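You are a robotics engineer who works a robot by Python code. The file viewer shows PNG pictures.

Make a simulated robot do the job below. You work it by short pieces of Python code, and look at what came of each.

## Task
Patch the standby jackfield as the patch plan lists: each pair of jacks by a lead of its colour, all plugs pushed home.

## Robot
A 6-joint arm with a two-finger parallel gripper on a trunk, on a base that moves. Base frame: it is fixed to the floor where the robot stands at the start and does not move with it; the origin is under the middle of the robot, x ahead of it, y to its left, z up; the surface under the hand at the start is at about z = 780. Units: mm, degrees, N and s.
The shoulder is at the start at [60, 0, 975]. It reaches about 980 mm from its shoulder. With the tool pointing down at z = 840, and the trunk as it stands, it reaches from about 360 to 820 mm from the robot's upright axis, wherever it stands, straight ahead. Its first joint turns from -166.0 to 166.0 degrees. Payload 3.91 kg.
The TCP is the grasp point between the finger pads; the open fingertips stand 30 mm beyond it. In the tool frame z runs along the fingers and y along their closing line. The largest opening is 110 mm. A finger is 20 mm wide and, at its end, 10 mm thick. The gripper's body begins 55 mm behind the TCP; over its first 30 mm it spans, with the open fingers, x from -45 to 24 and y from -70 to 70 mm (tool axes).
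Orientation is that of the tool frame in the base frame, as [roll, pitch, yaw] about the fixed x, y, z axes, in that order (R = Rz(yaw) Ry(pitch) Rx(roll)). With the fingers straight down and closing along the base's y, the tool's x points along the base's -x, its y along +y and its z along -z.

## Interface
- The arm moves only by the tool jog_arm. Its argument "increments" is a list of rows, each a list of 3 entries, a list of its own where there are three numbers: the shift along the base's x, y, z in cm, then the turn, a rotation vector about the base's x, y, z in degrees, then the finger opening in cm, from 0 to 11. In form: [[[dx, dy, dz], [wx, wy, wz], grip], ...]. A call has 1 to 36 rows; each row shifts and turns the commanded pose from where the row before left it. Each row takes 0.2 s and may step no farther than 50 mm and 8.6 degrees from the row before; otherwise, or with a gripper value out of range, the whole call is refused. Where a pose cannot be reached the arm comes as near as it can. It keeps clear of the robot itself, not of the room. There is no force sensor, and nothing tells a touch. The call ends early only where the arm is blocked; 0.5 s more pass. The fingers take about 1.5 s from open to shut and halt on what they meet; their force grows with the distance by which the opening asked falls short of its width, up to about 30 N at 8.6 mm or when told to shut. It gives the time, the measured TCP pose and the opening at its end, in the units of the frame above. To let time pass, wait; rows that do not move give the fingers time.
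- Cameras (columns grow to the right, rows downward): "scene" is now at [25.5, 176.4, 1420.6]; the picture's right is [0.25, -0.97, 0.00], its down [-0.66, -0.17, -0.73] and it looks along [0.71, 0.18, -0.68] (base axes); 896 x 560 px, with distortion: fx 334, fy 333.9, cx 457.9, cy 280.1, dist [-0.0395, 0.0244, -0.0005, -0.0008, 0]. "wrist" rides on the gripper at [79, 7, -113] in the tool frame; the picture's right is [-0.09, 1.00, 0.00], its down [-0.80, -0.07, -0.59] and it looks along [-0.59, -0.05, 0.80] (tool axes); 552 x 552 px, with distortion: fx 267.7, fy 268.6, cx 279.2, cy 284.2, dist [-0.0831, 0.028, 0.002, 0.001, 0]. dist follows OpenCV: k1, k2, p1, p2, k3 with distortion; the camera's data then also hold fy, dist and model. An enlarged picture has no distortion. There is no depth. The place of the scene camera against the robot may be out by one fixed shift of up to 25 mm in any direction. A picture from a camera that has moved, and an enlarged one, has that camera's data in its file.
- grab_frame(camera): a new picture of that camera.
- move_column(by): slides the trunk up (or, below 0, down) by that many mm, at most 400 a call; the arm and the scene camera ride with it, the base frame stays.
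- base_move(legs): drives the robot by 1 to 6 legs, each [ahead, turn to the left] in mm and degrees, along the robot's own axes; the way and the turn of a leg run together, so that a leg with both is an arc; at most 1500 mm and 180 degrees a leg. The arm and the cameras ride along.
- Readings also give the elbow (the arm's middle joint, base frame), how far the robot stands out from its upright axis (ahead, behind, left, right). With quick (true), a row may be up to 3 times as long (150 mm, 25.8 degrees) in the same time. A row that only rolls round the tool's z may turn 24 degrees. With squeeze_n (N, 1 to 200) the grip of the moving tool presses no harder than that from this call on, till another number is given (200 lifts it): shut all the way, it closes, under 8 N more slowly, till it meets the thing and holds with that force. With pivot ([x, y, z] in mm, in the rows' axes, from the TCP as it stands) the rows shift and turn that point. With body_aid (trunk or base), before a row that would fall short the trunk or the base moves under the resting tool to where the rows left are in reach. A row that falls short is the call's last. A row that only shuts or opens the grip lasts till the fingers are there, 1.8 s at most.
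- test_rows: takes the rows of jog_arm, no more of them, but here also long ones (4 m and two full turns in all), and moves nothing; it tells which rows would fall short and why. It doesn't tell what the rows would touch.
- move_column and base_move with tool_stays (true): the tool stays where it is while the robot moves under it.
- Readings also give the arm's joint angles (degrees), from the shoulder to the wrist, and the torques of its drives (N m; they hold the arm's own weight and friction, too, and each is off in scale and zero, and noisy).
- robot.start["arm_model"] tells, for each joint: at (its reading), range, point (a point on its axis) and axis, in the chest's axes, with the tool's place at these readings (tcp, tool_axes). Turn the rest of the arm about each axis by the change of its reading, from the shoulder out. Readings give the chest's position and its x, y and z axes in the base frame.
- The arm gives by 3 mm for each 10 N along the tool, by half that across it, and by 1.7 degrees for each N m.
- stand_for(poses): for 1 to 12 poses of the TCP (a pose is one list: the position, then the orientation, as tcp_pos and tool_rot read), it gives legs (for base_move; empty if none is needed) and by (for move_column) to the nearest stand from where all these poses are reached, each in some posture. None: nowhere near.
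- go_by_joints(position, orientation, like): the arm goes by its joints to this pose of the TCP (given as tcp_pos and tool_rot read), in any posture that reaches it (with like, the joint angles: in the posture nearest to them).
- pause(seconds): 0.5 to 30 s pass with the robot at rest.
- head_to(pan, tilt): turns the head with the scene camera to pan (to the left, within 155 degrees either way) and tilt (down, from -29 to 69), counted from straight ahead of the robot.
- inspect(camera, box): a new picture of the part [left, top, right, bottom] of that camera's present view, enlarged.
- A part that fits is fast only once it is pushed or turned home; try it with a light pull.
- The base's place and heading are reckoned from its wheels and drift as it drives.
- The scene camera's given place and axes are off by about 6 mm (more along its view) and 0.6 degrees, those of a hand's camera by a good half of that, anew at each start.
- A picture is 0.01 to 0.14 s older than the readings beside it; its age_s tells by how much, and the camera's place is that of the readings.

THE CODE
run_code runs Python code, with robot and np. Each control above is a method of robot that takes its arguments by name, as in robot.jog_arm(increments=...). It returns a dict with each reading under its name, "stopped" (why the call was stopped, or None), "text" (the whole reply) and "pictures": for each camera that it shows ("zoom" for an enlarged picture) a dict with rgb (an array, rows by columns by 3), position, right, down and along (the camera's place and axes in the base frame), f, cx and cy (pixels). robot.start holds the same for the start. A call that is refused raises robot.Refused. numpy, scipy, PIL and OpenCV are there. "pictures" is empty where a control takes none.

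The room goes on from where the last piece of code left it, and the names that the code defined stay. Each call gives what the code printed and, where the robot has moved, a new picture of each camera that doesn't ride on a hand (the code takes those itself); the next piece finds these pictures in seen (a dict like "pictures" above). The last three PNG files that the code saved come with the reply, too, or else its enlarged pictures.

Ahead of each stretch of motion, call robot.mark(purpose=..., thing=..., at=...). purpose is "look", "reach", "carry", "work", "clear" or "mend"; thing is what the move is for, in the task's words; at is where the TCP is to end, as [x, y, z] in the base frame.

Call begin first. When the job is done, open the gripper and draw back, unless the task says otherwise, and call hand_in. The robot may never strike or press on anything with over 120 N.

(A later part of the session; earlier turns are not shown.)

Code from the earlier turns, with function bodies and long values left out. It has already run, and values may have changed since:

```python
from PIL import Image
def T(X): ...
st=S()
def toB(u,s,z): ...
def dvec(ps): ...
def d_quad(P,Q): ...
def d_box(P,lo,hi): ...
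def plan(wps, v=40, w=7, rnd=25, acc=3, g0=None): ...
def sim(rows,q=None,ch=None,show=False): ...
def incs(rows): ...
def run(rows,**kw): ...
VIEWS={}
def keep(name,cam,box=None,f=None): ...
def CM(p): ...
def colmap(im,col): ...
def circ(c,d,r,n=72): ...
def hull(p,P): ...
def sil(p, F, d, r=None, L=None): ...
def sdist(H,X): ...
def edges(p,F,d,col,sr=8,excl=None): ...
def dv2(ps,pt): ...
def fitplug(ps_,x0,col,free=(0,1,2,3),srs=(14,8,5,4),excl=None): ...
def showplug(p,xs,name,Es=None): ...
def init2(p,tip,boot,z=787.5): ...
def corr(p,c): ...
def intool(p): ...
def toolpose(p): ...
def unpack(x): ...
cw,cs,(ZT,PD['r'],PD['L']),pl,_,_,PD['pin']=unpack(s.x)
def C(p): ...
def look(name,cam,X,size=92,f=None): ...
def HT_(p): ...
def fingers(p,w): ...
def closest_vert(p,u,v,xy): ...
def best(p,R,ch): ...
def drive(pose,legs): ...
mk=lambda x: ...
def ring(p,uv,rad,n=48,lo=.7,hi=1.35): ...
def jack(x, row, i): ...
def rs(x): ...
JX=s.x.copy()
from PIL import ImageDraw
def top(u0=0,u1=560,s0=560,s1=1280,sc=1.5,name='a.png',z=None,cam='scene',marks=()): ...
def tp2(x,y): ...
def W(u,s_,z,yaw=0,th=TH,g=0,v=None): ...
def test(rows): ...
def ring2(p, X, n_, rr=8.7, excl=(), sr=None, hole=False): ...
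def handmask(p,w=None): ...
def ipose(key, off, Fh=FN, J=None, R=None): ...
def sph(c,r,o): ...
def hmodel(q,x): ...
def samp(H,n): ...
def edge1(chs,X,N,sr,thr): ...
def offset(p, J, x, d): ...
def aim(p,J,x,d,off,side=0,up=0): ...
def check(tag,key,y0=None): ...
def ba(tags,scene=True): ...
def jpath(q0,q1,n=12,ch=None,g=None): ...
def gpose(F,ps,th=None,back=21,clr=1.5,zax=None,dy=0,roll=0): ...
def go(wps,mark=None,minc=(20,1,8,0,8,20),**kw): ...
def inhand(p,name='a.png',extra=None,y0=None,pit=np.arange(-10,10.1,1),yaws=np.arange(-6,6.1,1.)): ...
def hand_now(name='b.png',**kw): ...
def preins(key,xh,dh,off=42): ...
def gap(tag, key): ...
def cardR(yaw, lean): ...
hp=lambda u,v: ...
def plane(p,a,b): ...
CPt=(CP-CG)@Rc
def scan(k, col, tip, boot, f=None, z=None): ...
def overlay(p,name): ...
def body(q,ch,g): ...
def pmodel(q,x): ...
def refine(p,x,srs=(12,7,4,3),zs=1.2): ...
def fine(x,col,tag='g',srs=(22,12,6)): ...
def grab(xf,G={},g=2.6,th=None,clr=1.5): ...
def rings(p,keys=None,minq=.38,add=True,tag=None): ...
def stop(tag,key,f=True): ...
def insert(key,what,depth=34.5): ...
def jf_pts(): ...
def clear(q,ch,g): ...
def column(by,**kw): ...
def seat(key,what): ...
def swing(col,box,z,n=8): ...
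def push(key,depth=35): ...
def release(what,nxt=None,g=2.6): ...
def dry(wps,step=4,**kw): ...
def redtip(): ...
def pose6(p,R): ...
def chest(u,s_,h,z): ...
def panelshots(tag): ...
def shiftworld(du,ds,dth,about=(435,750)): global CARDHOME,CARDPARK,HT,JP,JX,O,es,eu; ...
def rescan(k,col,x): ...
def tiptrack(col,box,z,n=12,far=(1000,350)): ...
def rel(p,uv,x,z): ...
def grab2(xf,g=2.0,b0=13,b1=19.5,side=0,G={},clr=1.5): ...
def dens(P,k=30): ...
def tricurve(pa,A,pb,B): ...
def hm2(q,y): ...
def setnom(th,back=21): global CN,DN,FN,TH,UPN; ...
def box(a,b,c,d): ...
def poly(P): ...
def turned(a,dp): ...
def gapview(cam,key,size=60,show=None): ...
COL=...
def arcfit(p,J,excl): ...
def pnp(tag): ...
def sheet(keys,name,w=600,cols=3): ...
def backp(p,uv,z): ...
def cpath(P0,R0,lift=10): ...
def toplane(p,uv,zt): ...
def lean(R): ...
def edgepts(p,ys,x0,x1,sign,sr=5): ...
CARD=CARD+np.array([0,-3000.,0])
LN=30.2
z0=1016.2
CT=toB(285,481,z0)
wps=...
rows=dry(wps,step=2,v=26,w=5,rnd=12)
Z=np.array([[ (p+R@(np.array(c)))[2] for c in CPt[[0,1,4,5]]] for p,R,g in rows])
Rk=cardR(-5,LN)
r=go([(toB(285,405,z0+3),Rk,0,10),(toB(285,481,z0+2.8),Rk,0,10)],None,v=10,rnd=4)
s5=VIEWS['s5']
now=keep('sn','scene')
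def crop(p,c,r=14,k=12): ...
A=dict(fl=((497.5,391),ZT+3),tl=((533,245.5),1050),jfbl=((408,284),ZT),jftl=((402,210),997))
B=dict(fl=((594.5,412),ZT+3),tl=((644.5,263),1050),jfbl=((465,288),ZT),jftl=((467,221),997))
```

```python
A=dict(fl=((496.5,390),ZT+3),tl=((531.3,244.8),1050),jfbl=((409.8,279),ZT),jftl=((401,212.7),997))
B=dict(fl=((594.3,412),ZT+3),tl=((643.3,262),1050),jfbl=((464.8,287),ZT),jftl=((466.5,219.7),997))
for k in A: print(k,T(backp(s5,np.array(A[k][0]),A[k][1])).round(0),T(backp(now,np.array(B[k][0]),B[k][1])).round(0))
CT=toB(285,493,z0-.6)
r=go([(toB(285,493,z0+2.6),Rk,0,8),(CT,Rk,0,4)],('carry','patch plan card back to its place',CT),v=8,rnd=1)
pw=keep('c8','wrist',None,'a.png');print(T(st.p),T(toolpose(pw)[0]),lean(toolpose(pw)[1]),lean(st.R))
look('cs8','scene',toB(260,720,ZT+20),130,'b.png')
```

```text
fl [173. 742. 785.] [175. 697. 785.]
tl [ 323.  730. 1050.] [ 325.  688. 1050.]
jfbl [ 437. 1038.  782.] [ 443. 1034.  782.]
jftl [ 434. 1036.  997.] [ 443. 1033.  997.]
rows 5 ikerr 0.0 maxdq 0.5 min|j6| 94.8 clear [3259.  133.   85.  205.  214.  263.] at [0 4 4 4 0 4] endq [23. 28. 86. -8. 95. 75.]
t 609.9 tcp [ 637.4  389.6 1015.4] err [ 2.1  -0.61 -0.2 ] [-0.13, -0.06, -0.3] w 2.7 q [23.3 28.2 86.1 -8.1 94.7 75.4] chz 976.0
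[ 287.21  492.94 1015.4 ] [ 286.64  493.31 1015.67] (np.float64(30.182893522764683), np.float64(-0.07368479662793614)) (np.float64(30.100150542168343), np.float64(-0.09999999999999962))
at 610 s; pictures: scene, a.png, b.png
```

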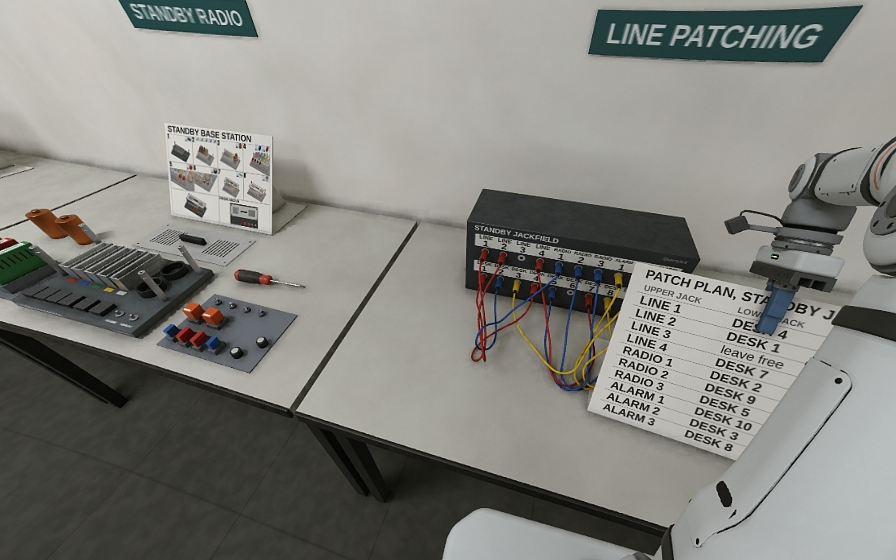

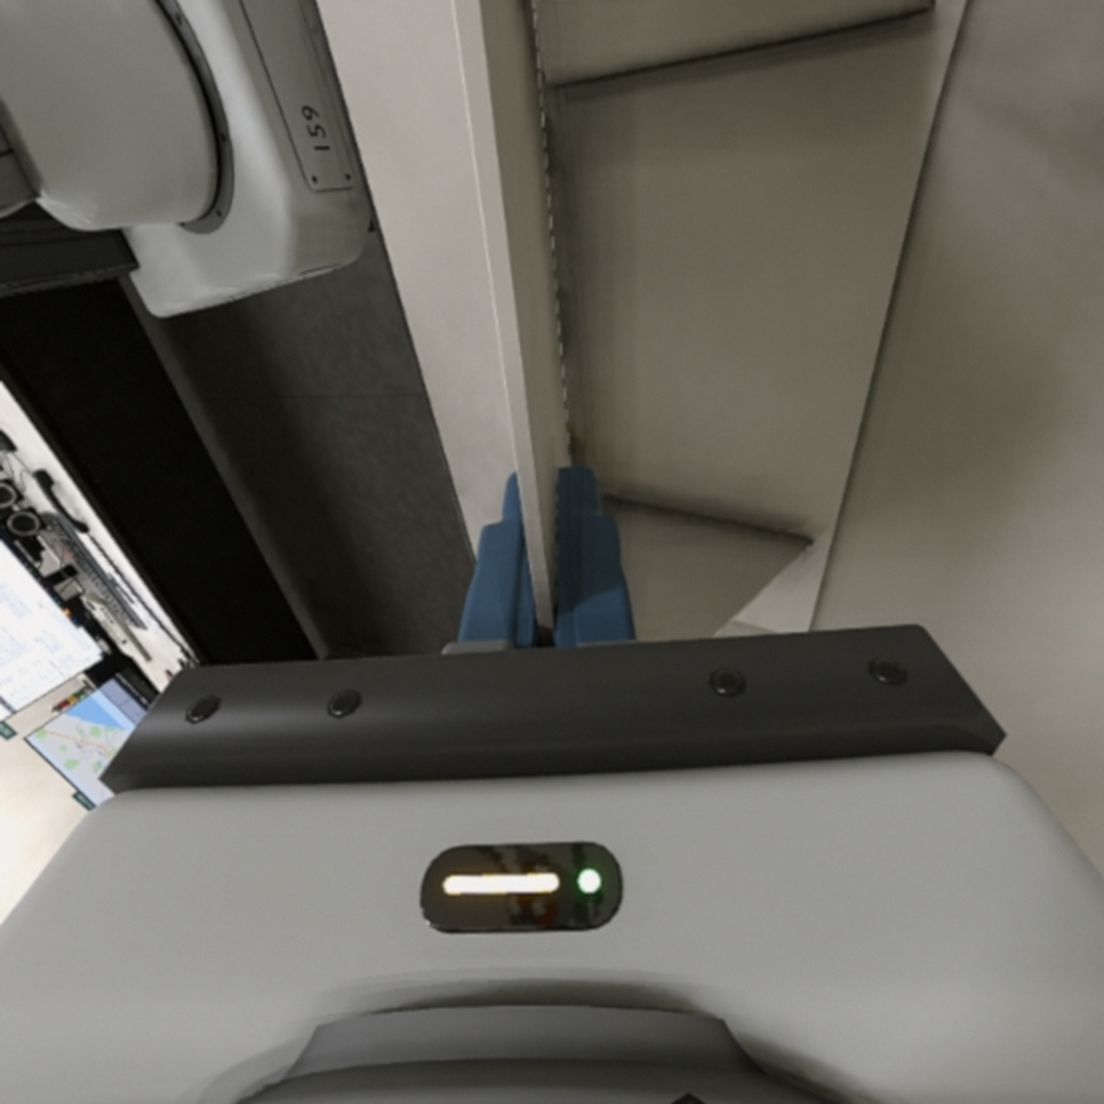

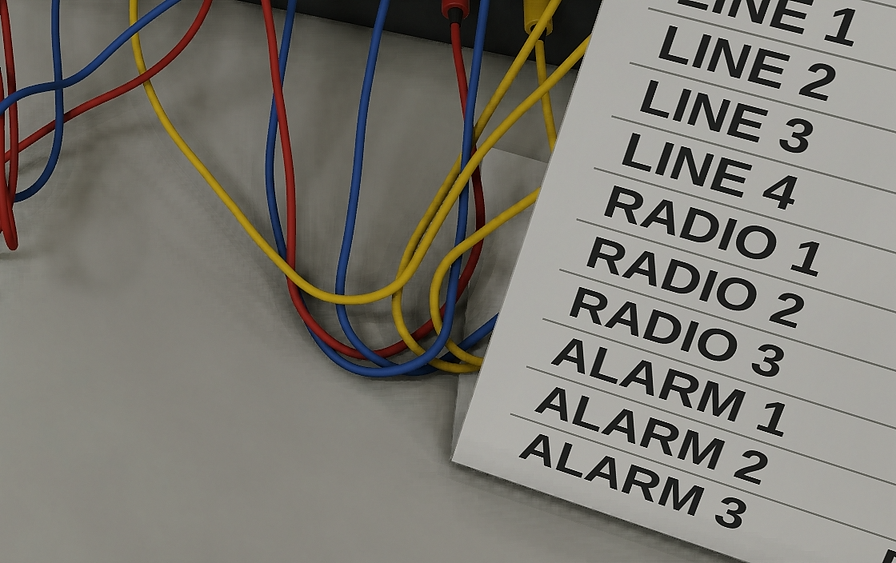

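```python
CARD=np.array([T(st.p+st.R@np.array(c)) for c in CPt[:4]]);print(CARD.round(0))
fin=toB(272,630,1190)
robot.mark(purpose='clear',thing='patch plan card',at=fin.tolist())
r=run([(st.cp,st.cR,3.6)])
print('w',st.w)
wps=[(st.cp-st.cR[:,2]*92,st.cR,4.0,24),(toB(325,520,1150),cardR(-5,16),5.0),(fin,cardR(-5,2),6.0)]
rows=dry(wps,step=2,v=32,rnd=10)
```

```text
[[ 133.  296.  784.]
 [ 172.  714.  783.]
 [ 326.  700. 1048.]
 [ 287.  282. 1049.]]
t 610.9 tcp [ 636.9  389.3 1013.6] err [ 1.6  -0.91 -2.  ] [-0.13, -0.06, -0.3] w 35.9 q [23.3 28.2 86.2 -8.1 94.6 75.3] chz 976.0
w 35.9
rows 13 ikerr 0.0 maxdq 5.0 min|j6| 89.5 clear [ 16. 113.  85. 202. 210. 222.] at [0 1 0 0 4 4] endq [10.  3. 89. -0. 89. 87.]
0 [ 289.  493. 1023.] [23. 28. 85. -8. 96. 75.] 0.0
2 [ 309.  491. 1056.] [ 23.  30.  77.  -8. 102.  75.] 0.0
4 [ 329.  491. 1095.] [ 22.  32.  68.  -8. 109.  74.] 0.0
6 [ 326.  516. 1142.] [ 21.  24.  71.  -4. 103.  76.] 0.0
8 [ 304.  563. 1166.] [17. 14. 79. -2. 97. 80.] 0.0
10 [ 282.  610. 1183.] [13.  6. 87. -0. 91. 84.] 0.0
12 [ 272.  630. 1190.] [10.  3. 89. -0. 89. 87.] 0.0
at 611 s; pictures: scene
```

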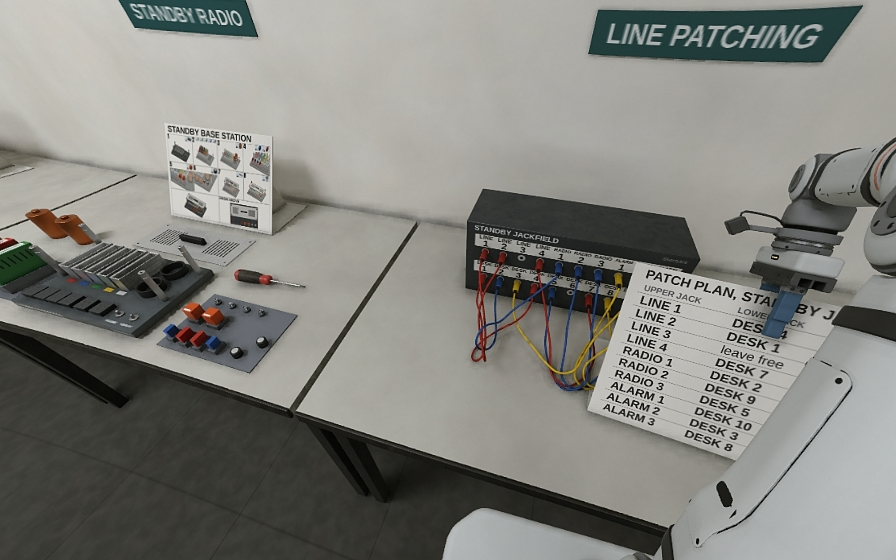

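```python
r=go(wps,None,minc=(12,1,8,0,8,20),v=32,rnd=10)
if r:
    for key in sorted(COL):
        cam='scene' if key[1]<=8 else 'wrist'
        try: g=gapview(cam,key,30 if cam=='scene' else 50);print(key,COL[key],cam,g[:4])
        except Exception as e: print(key,repr(e))
    look('z','scene',jack(JX,'L',5)-dvec(JX[3])*80,220,'a.png')
    look('zw','wrist',(jack(JX,'L',9)+jack(JX,'U',9))/2-dvec(JX[3])*20,120,'b.png')
    keep('w','wrist',None,'c.png')
```

```text
rows 13 ikerr 0.0 maxdq 5.0 min|j6| 89.5 clear [ 16. 113.  85. 202. 210. 222.] at [0 1 0 0 4 4] endq [10.  3. 89. -0. 89. 87.]
every row is in reach ... 
t 614.2 tcp [ 655.   526.8 1188.1] err [ 0.59  0.3  -1.9 ] [0.03, -0.22, -0.3] w 62.7 q [10.4  3.  89.7 -0.1 89.  86.9] chz 976.0
('L', 1) r scene (np.float64(0.03), array([-1.8,  1.4]), 66, 28)
('L', 2) b scene (np.float64(-0.04), array([-1.8,  1.5]), 74, 29)
('L', 3) y scene (np.float64(0.12), array([-1.7,  1.6]), 74, 28)
('L', 4) r scene (np.float64(0.06), array([-1.7,  1.6]), 74, 29)
('L', 5) b scene (np.float64(0.12), array([-1.7,  1.7]), 74, 29)
('L', 7) r scene (np.float64(0.11), array([-1.7,  1.9]), 74, 29)
('L', 8) y scene (np.float64(0.12), array([-1.6,  2. ]), 71, 29)
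('L', 9) b wrist (np.float64(0.13), array([-0.9,  2. ]), 19, 17)
('L', 10) y wrist (np.float64(0.08), array([-0.4,  1.6]), 31, 23)
('U', 1) r scene (np.float64(0.11), array([-1.8,  1.9]), 74, 29)
('U', 2) r scene (np.float64(-0.03), array([-1.7,  1.9]), 74, 29)
('U', 4) r scene (np.float64(0.04), array([-1.6,  2. ]), 74, 29)
('U', 5) b scene (np.float64(-0.04), array([-1.6,  2.1]), 75, 29)
('U', 6) b scene (np.float64(0.17), array([-1.4,  2.2]), 75, 30)
('U', 7) b scene (np.float64(0.13), array([-1.4,  2.3]), 75, 29)
('U', 8) y scene (np.float64(0.25), array([-1.3,  2.4]), 75, 30)
('U', 9) y wrist (np.float64(0.01), array([-0.7,  0.9]), 45, 24)
('U', 10) y wrist (np.float64(0.11), array([-0.4,  0.8]), 39, 24)
at 614 s; pictures: scene, a.png, b.png, c.png
```

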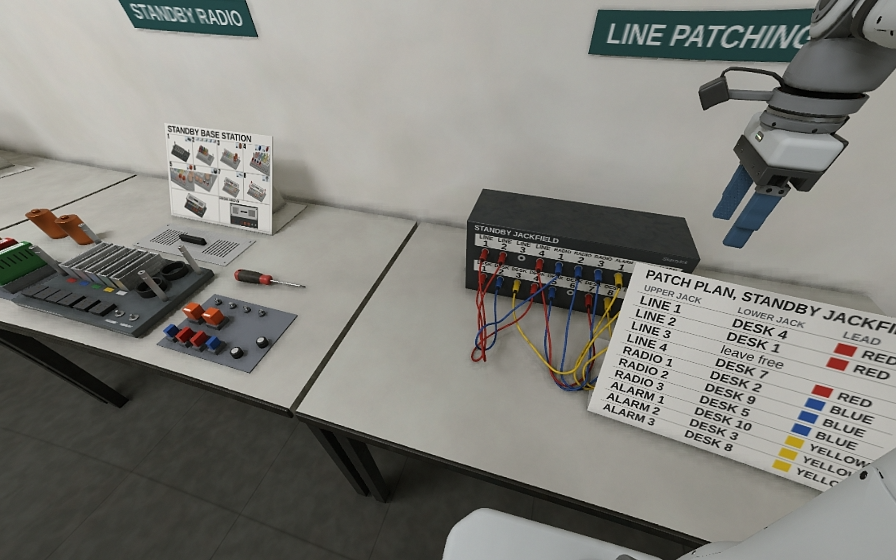

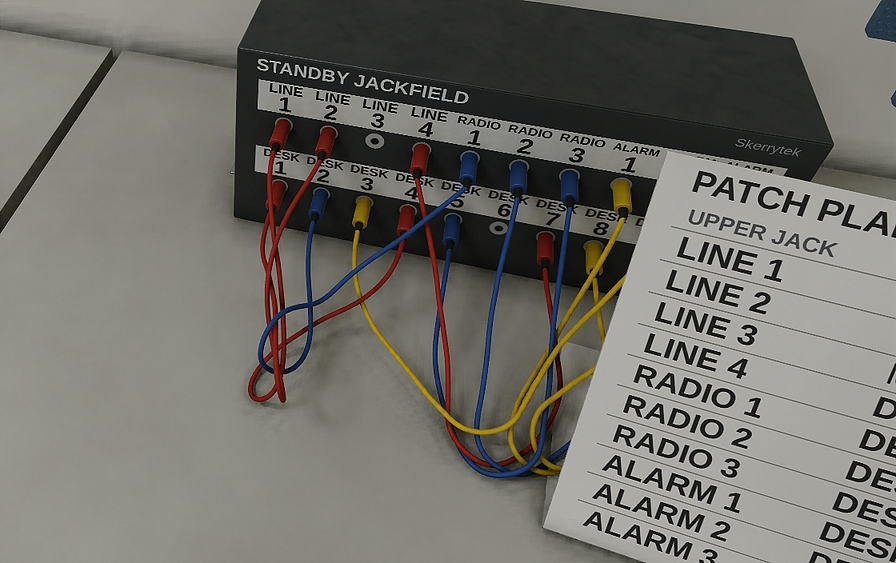

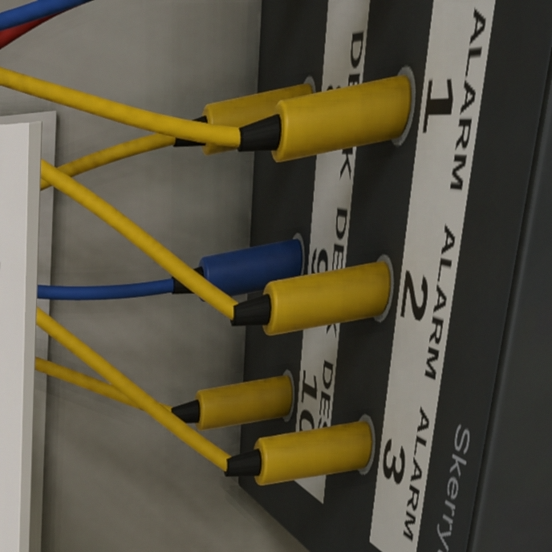

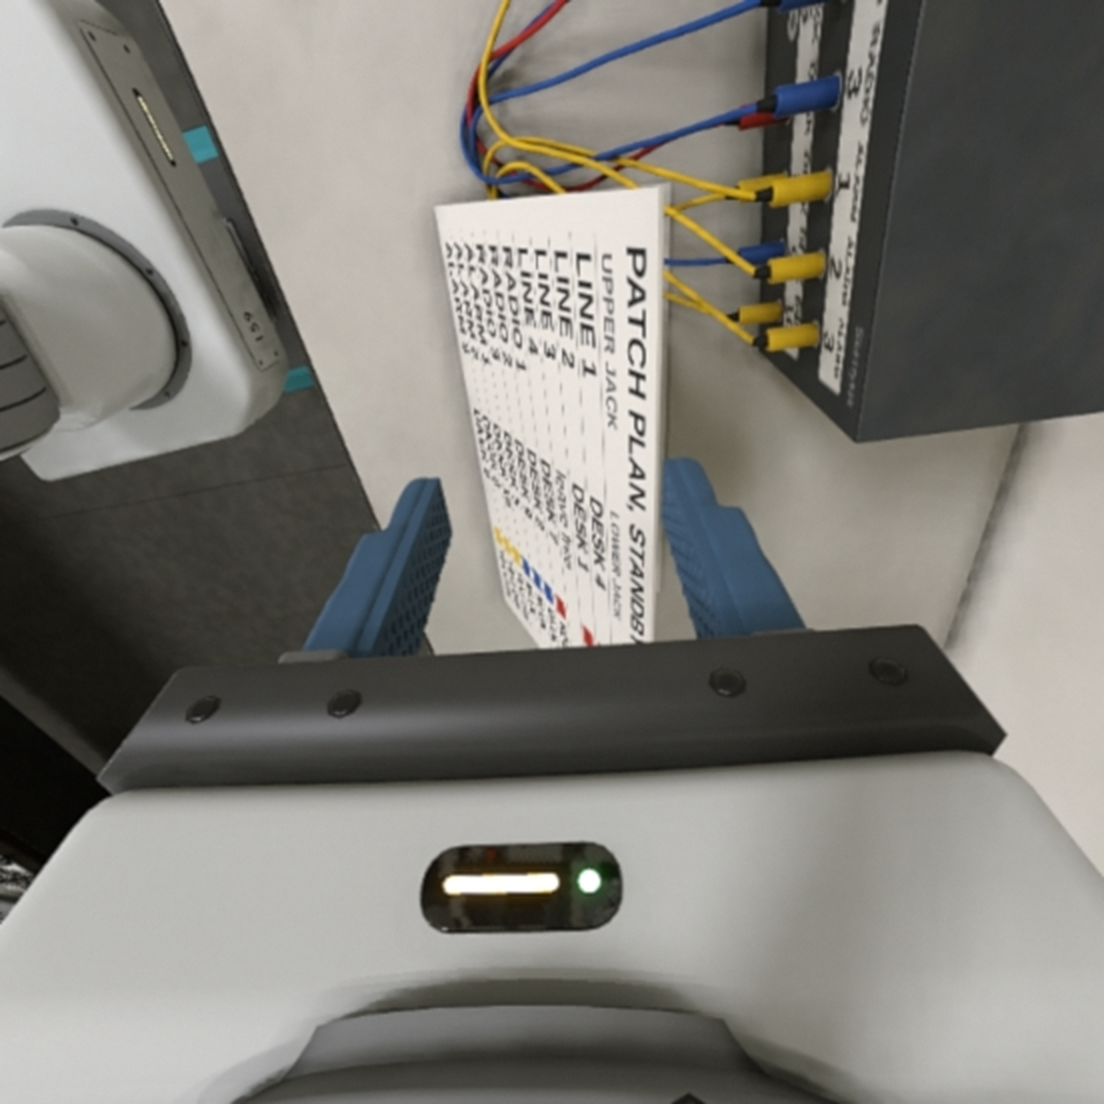

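Request:
hand_in()

```text
Handed in.
```

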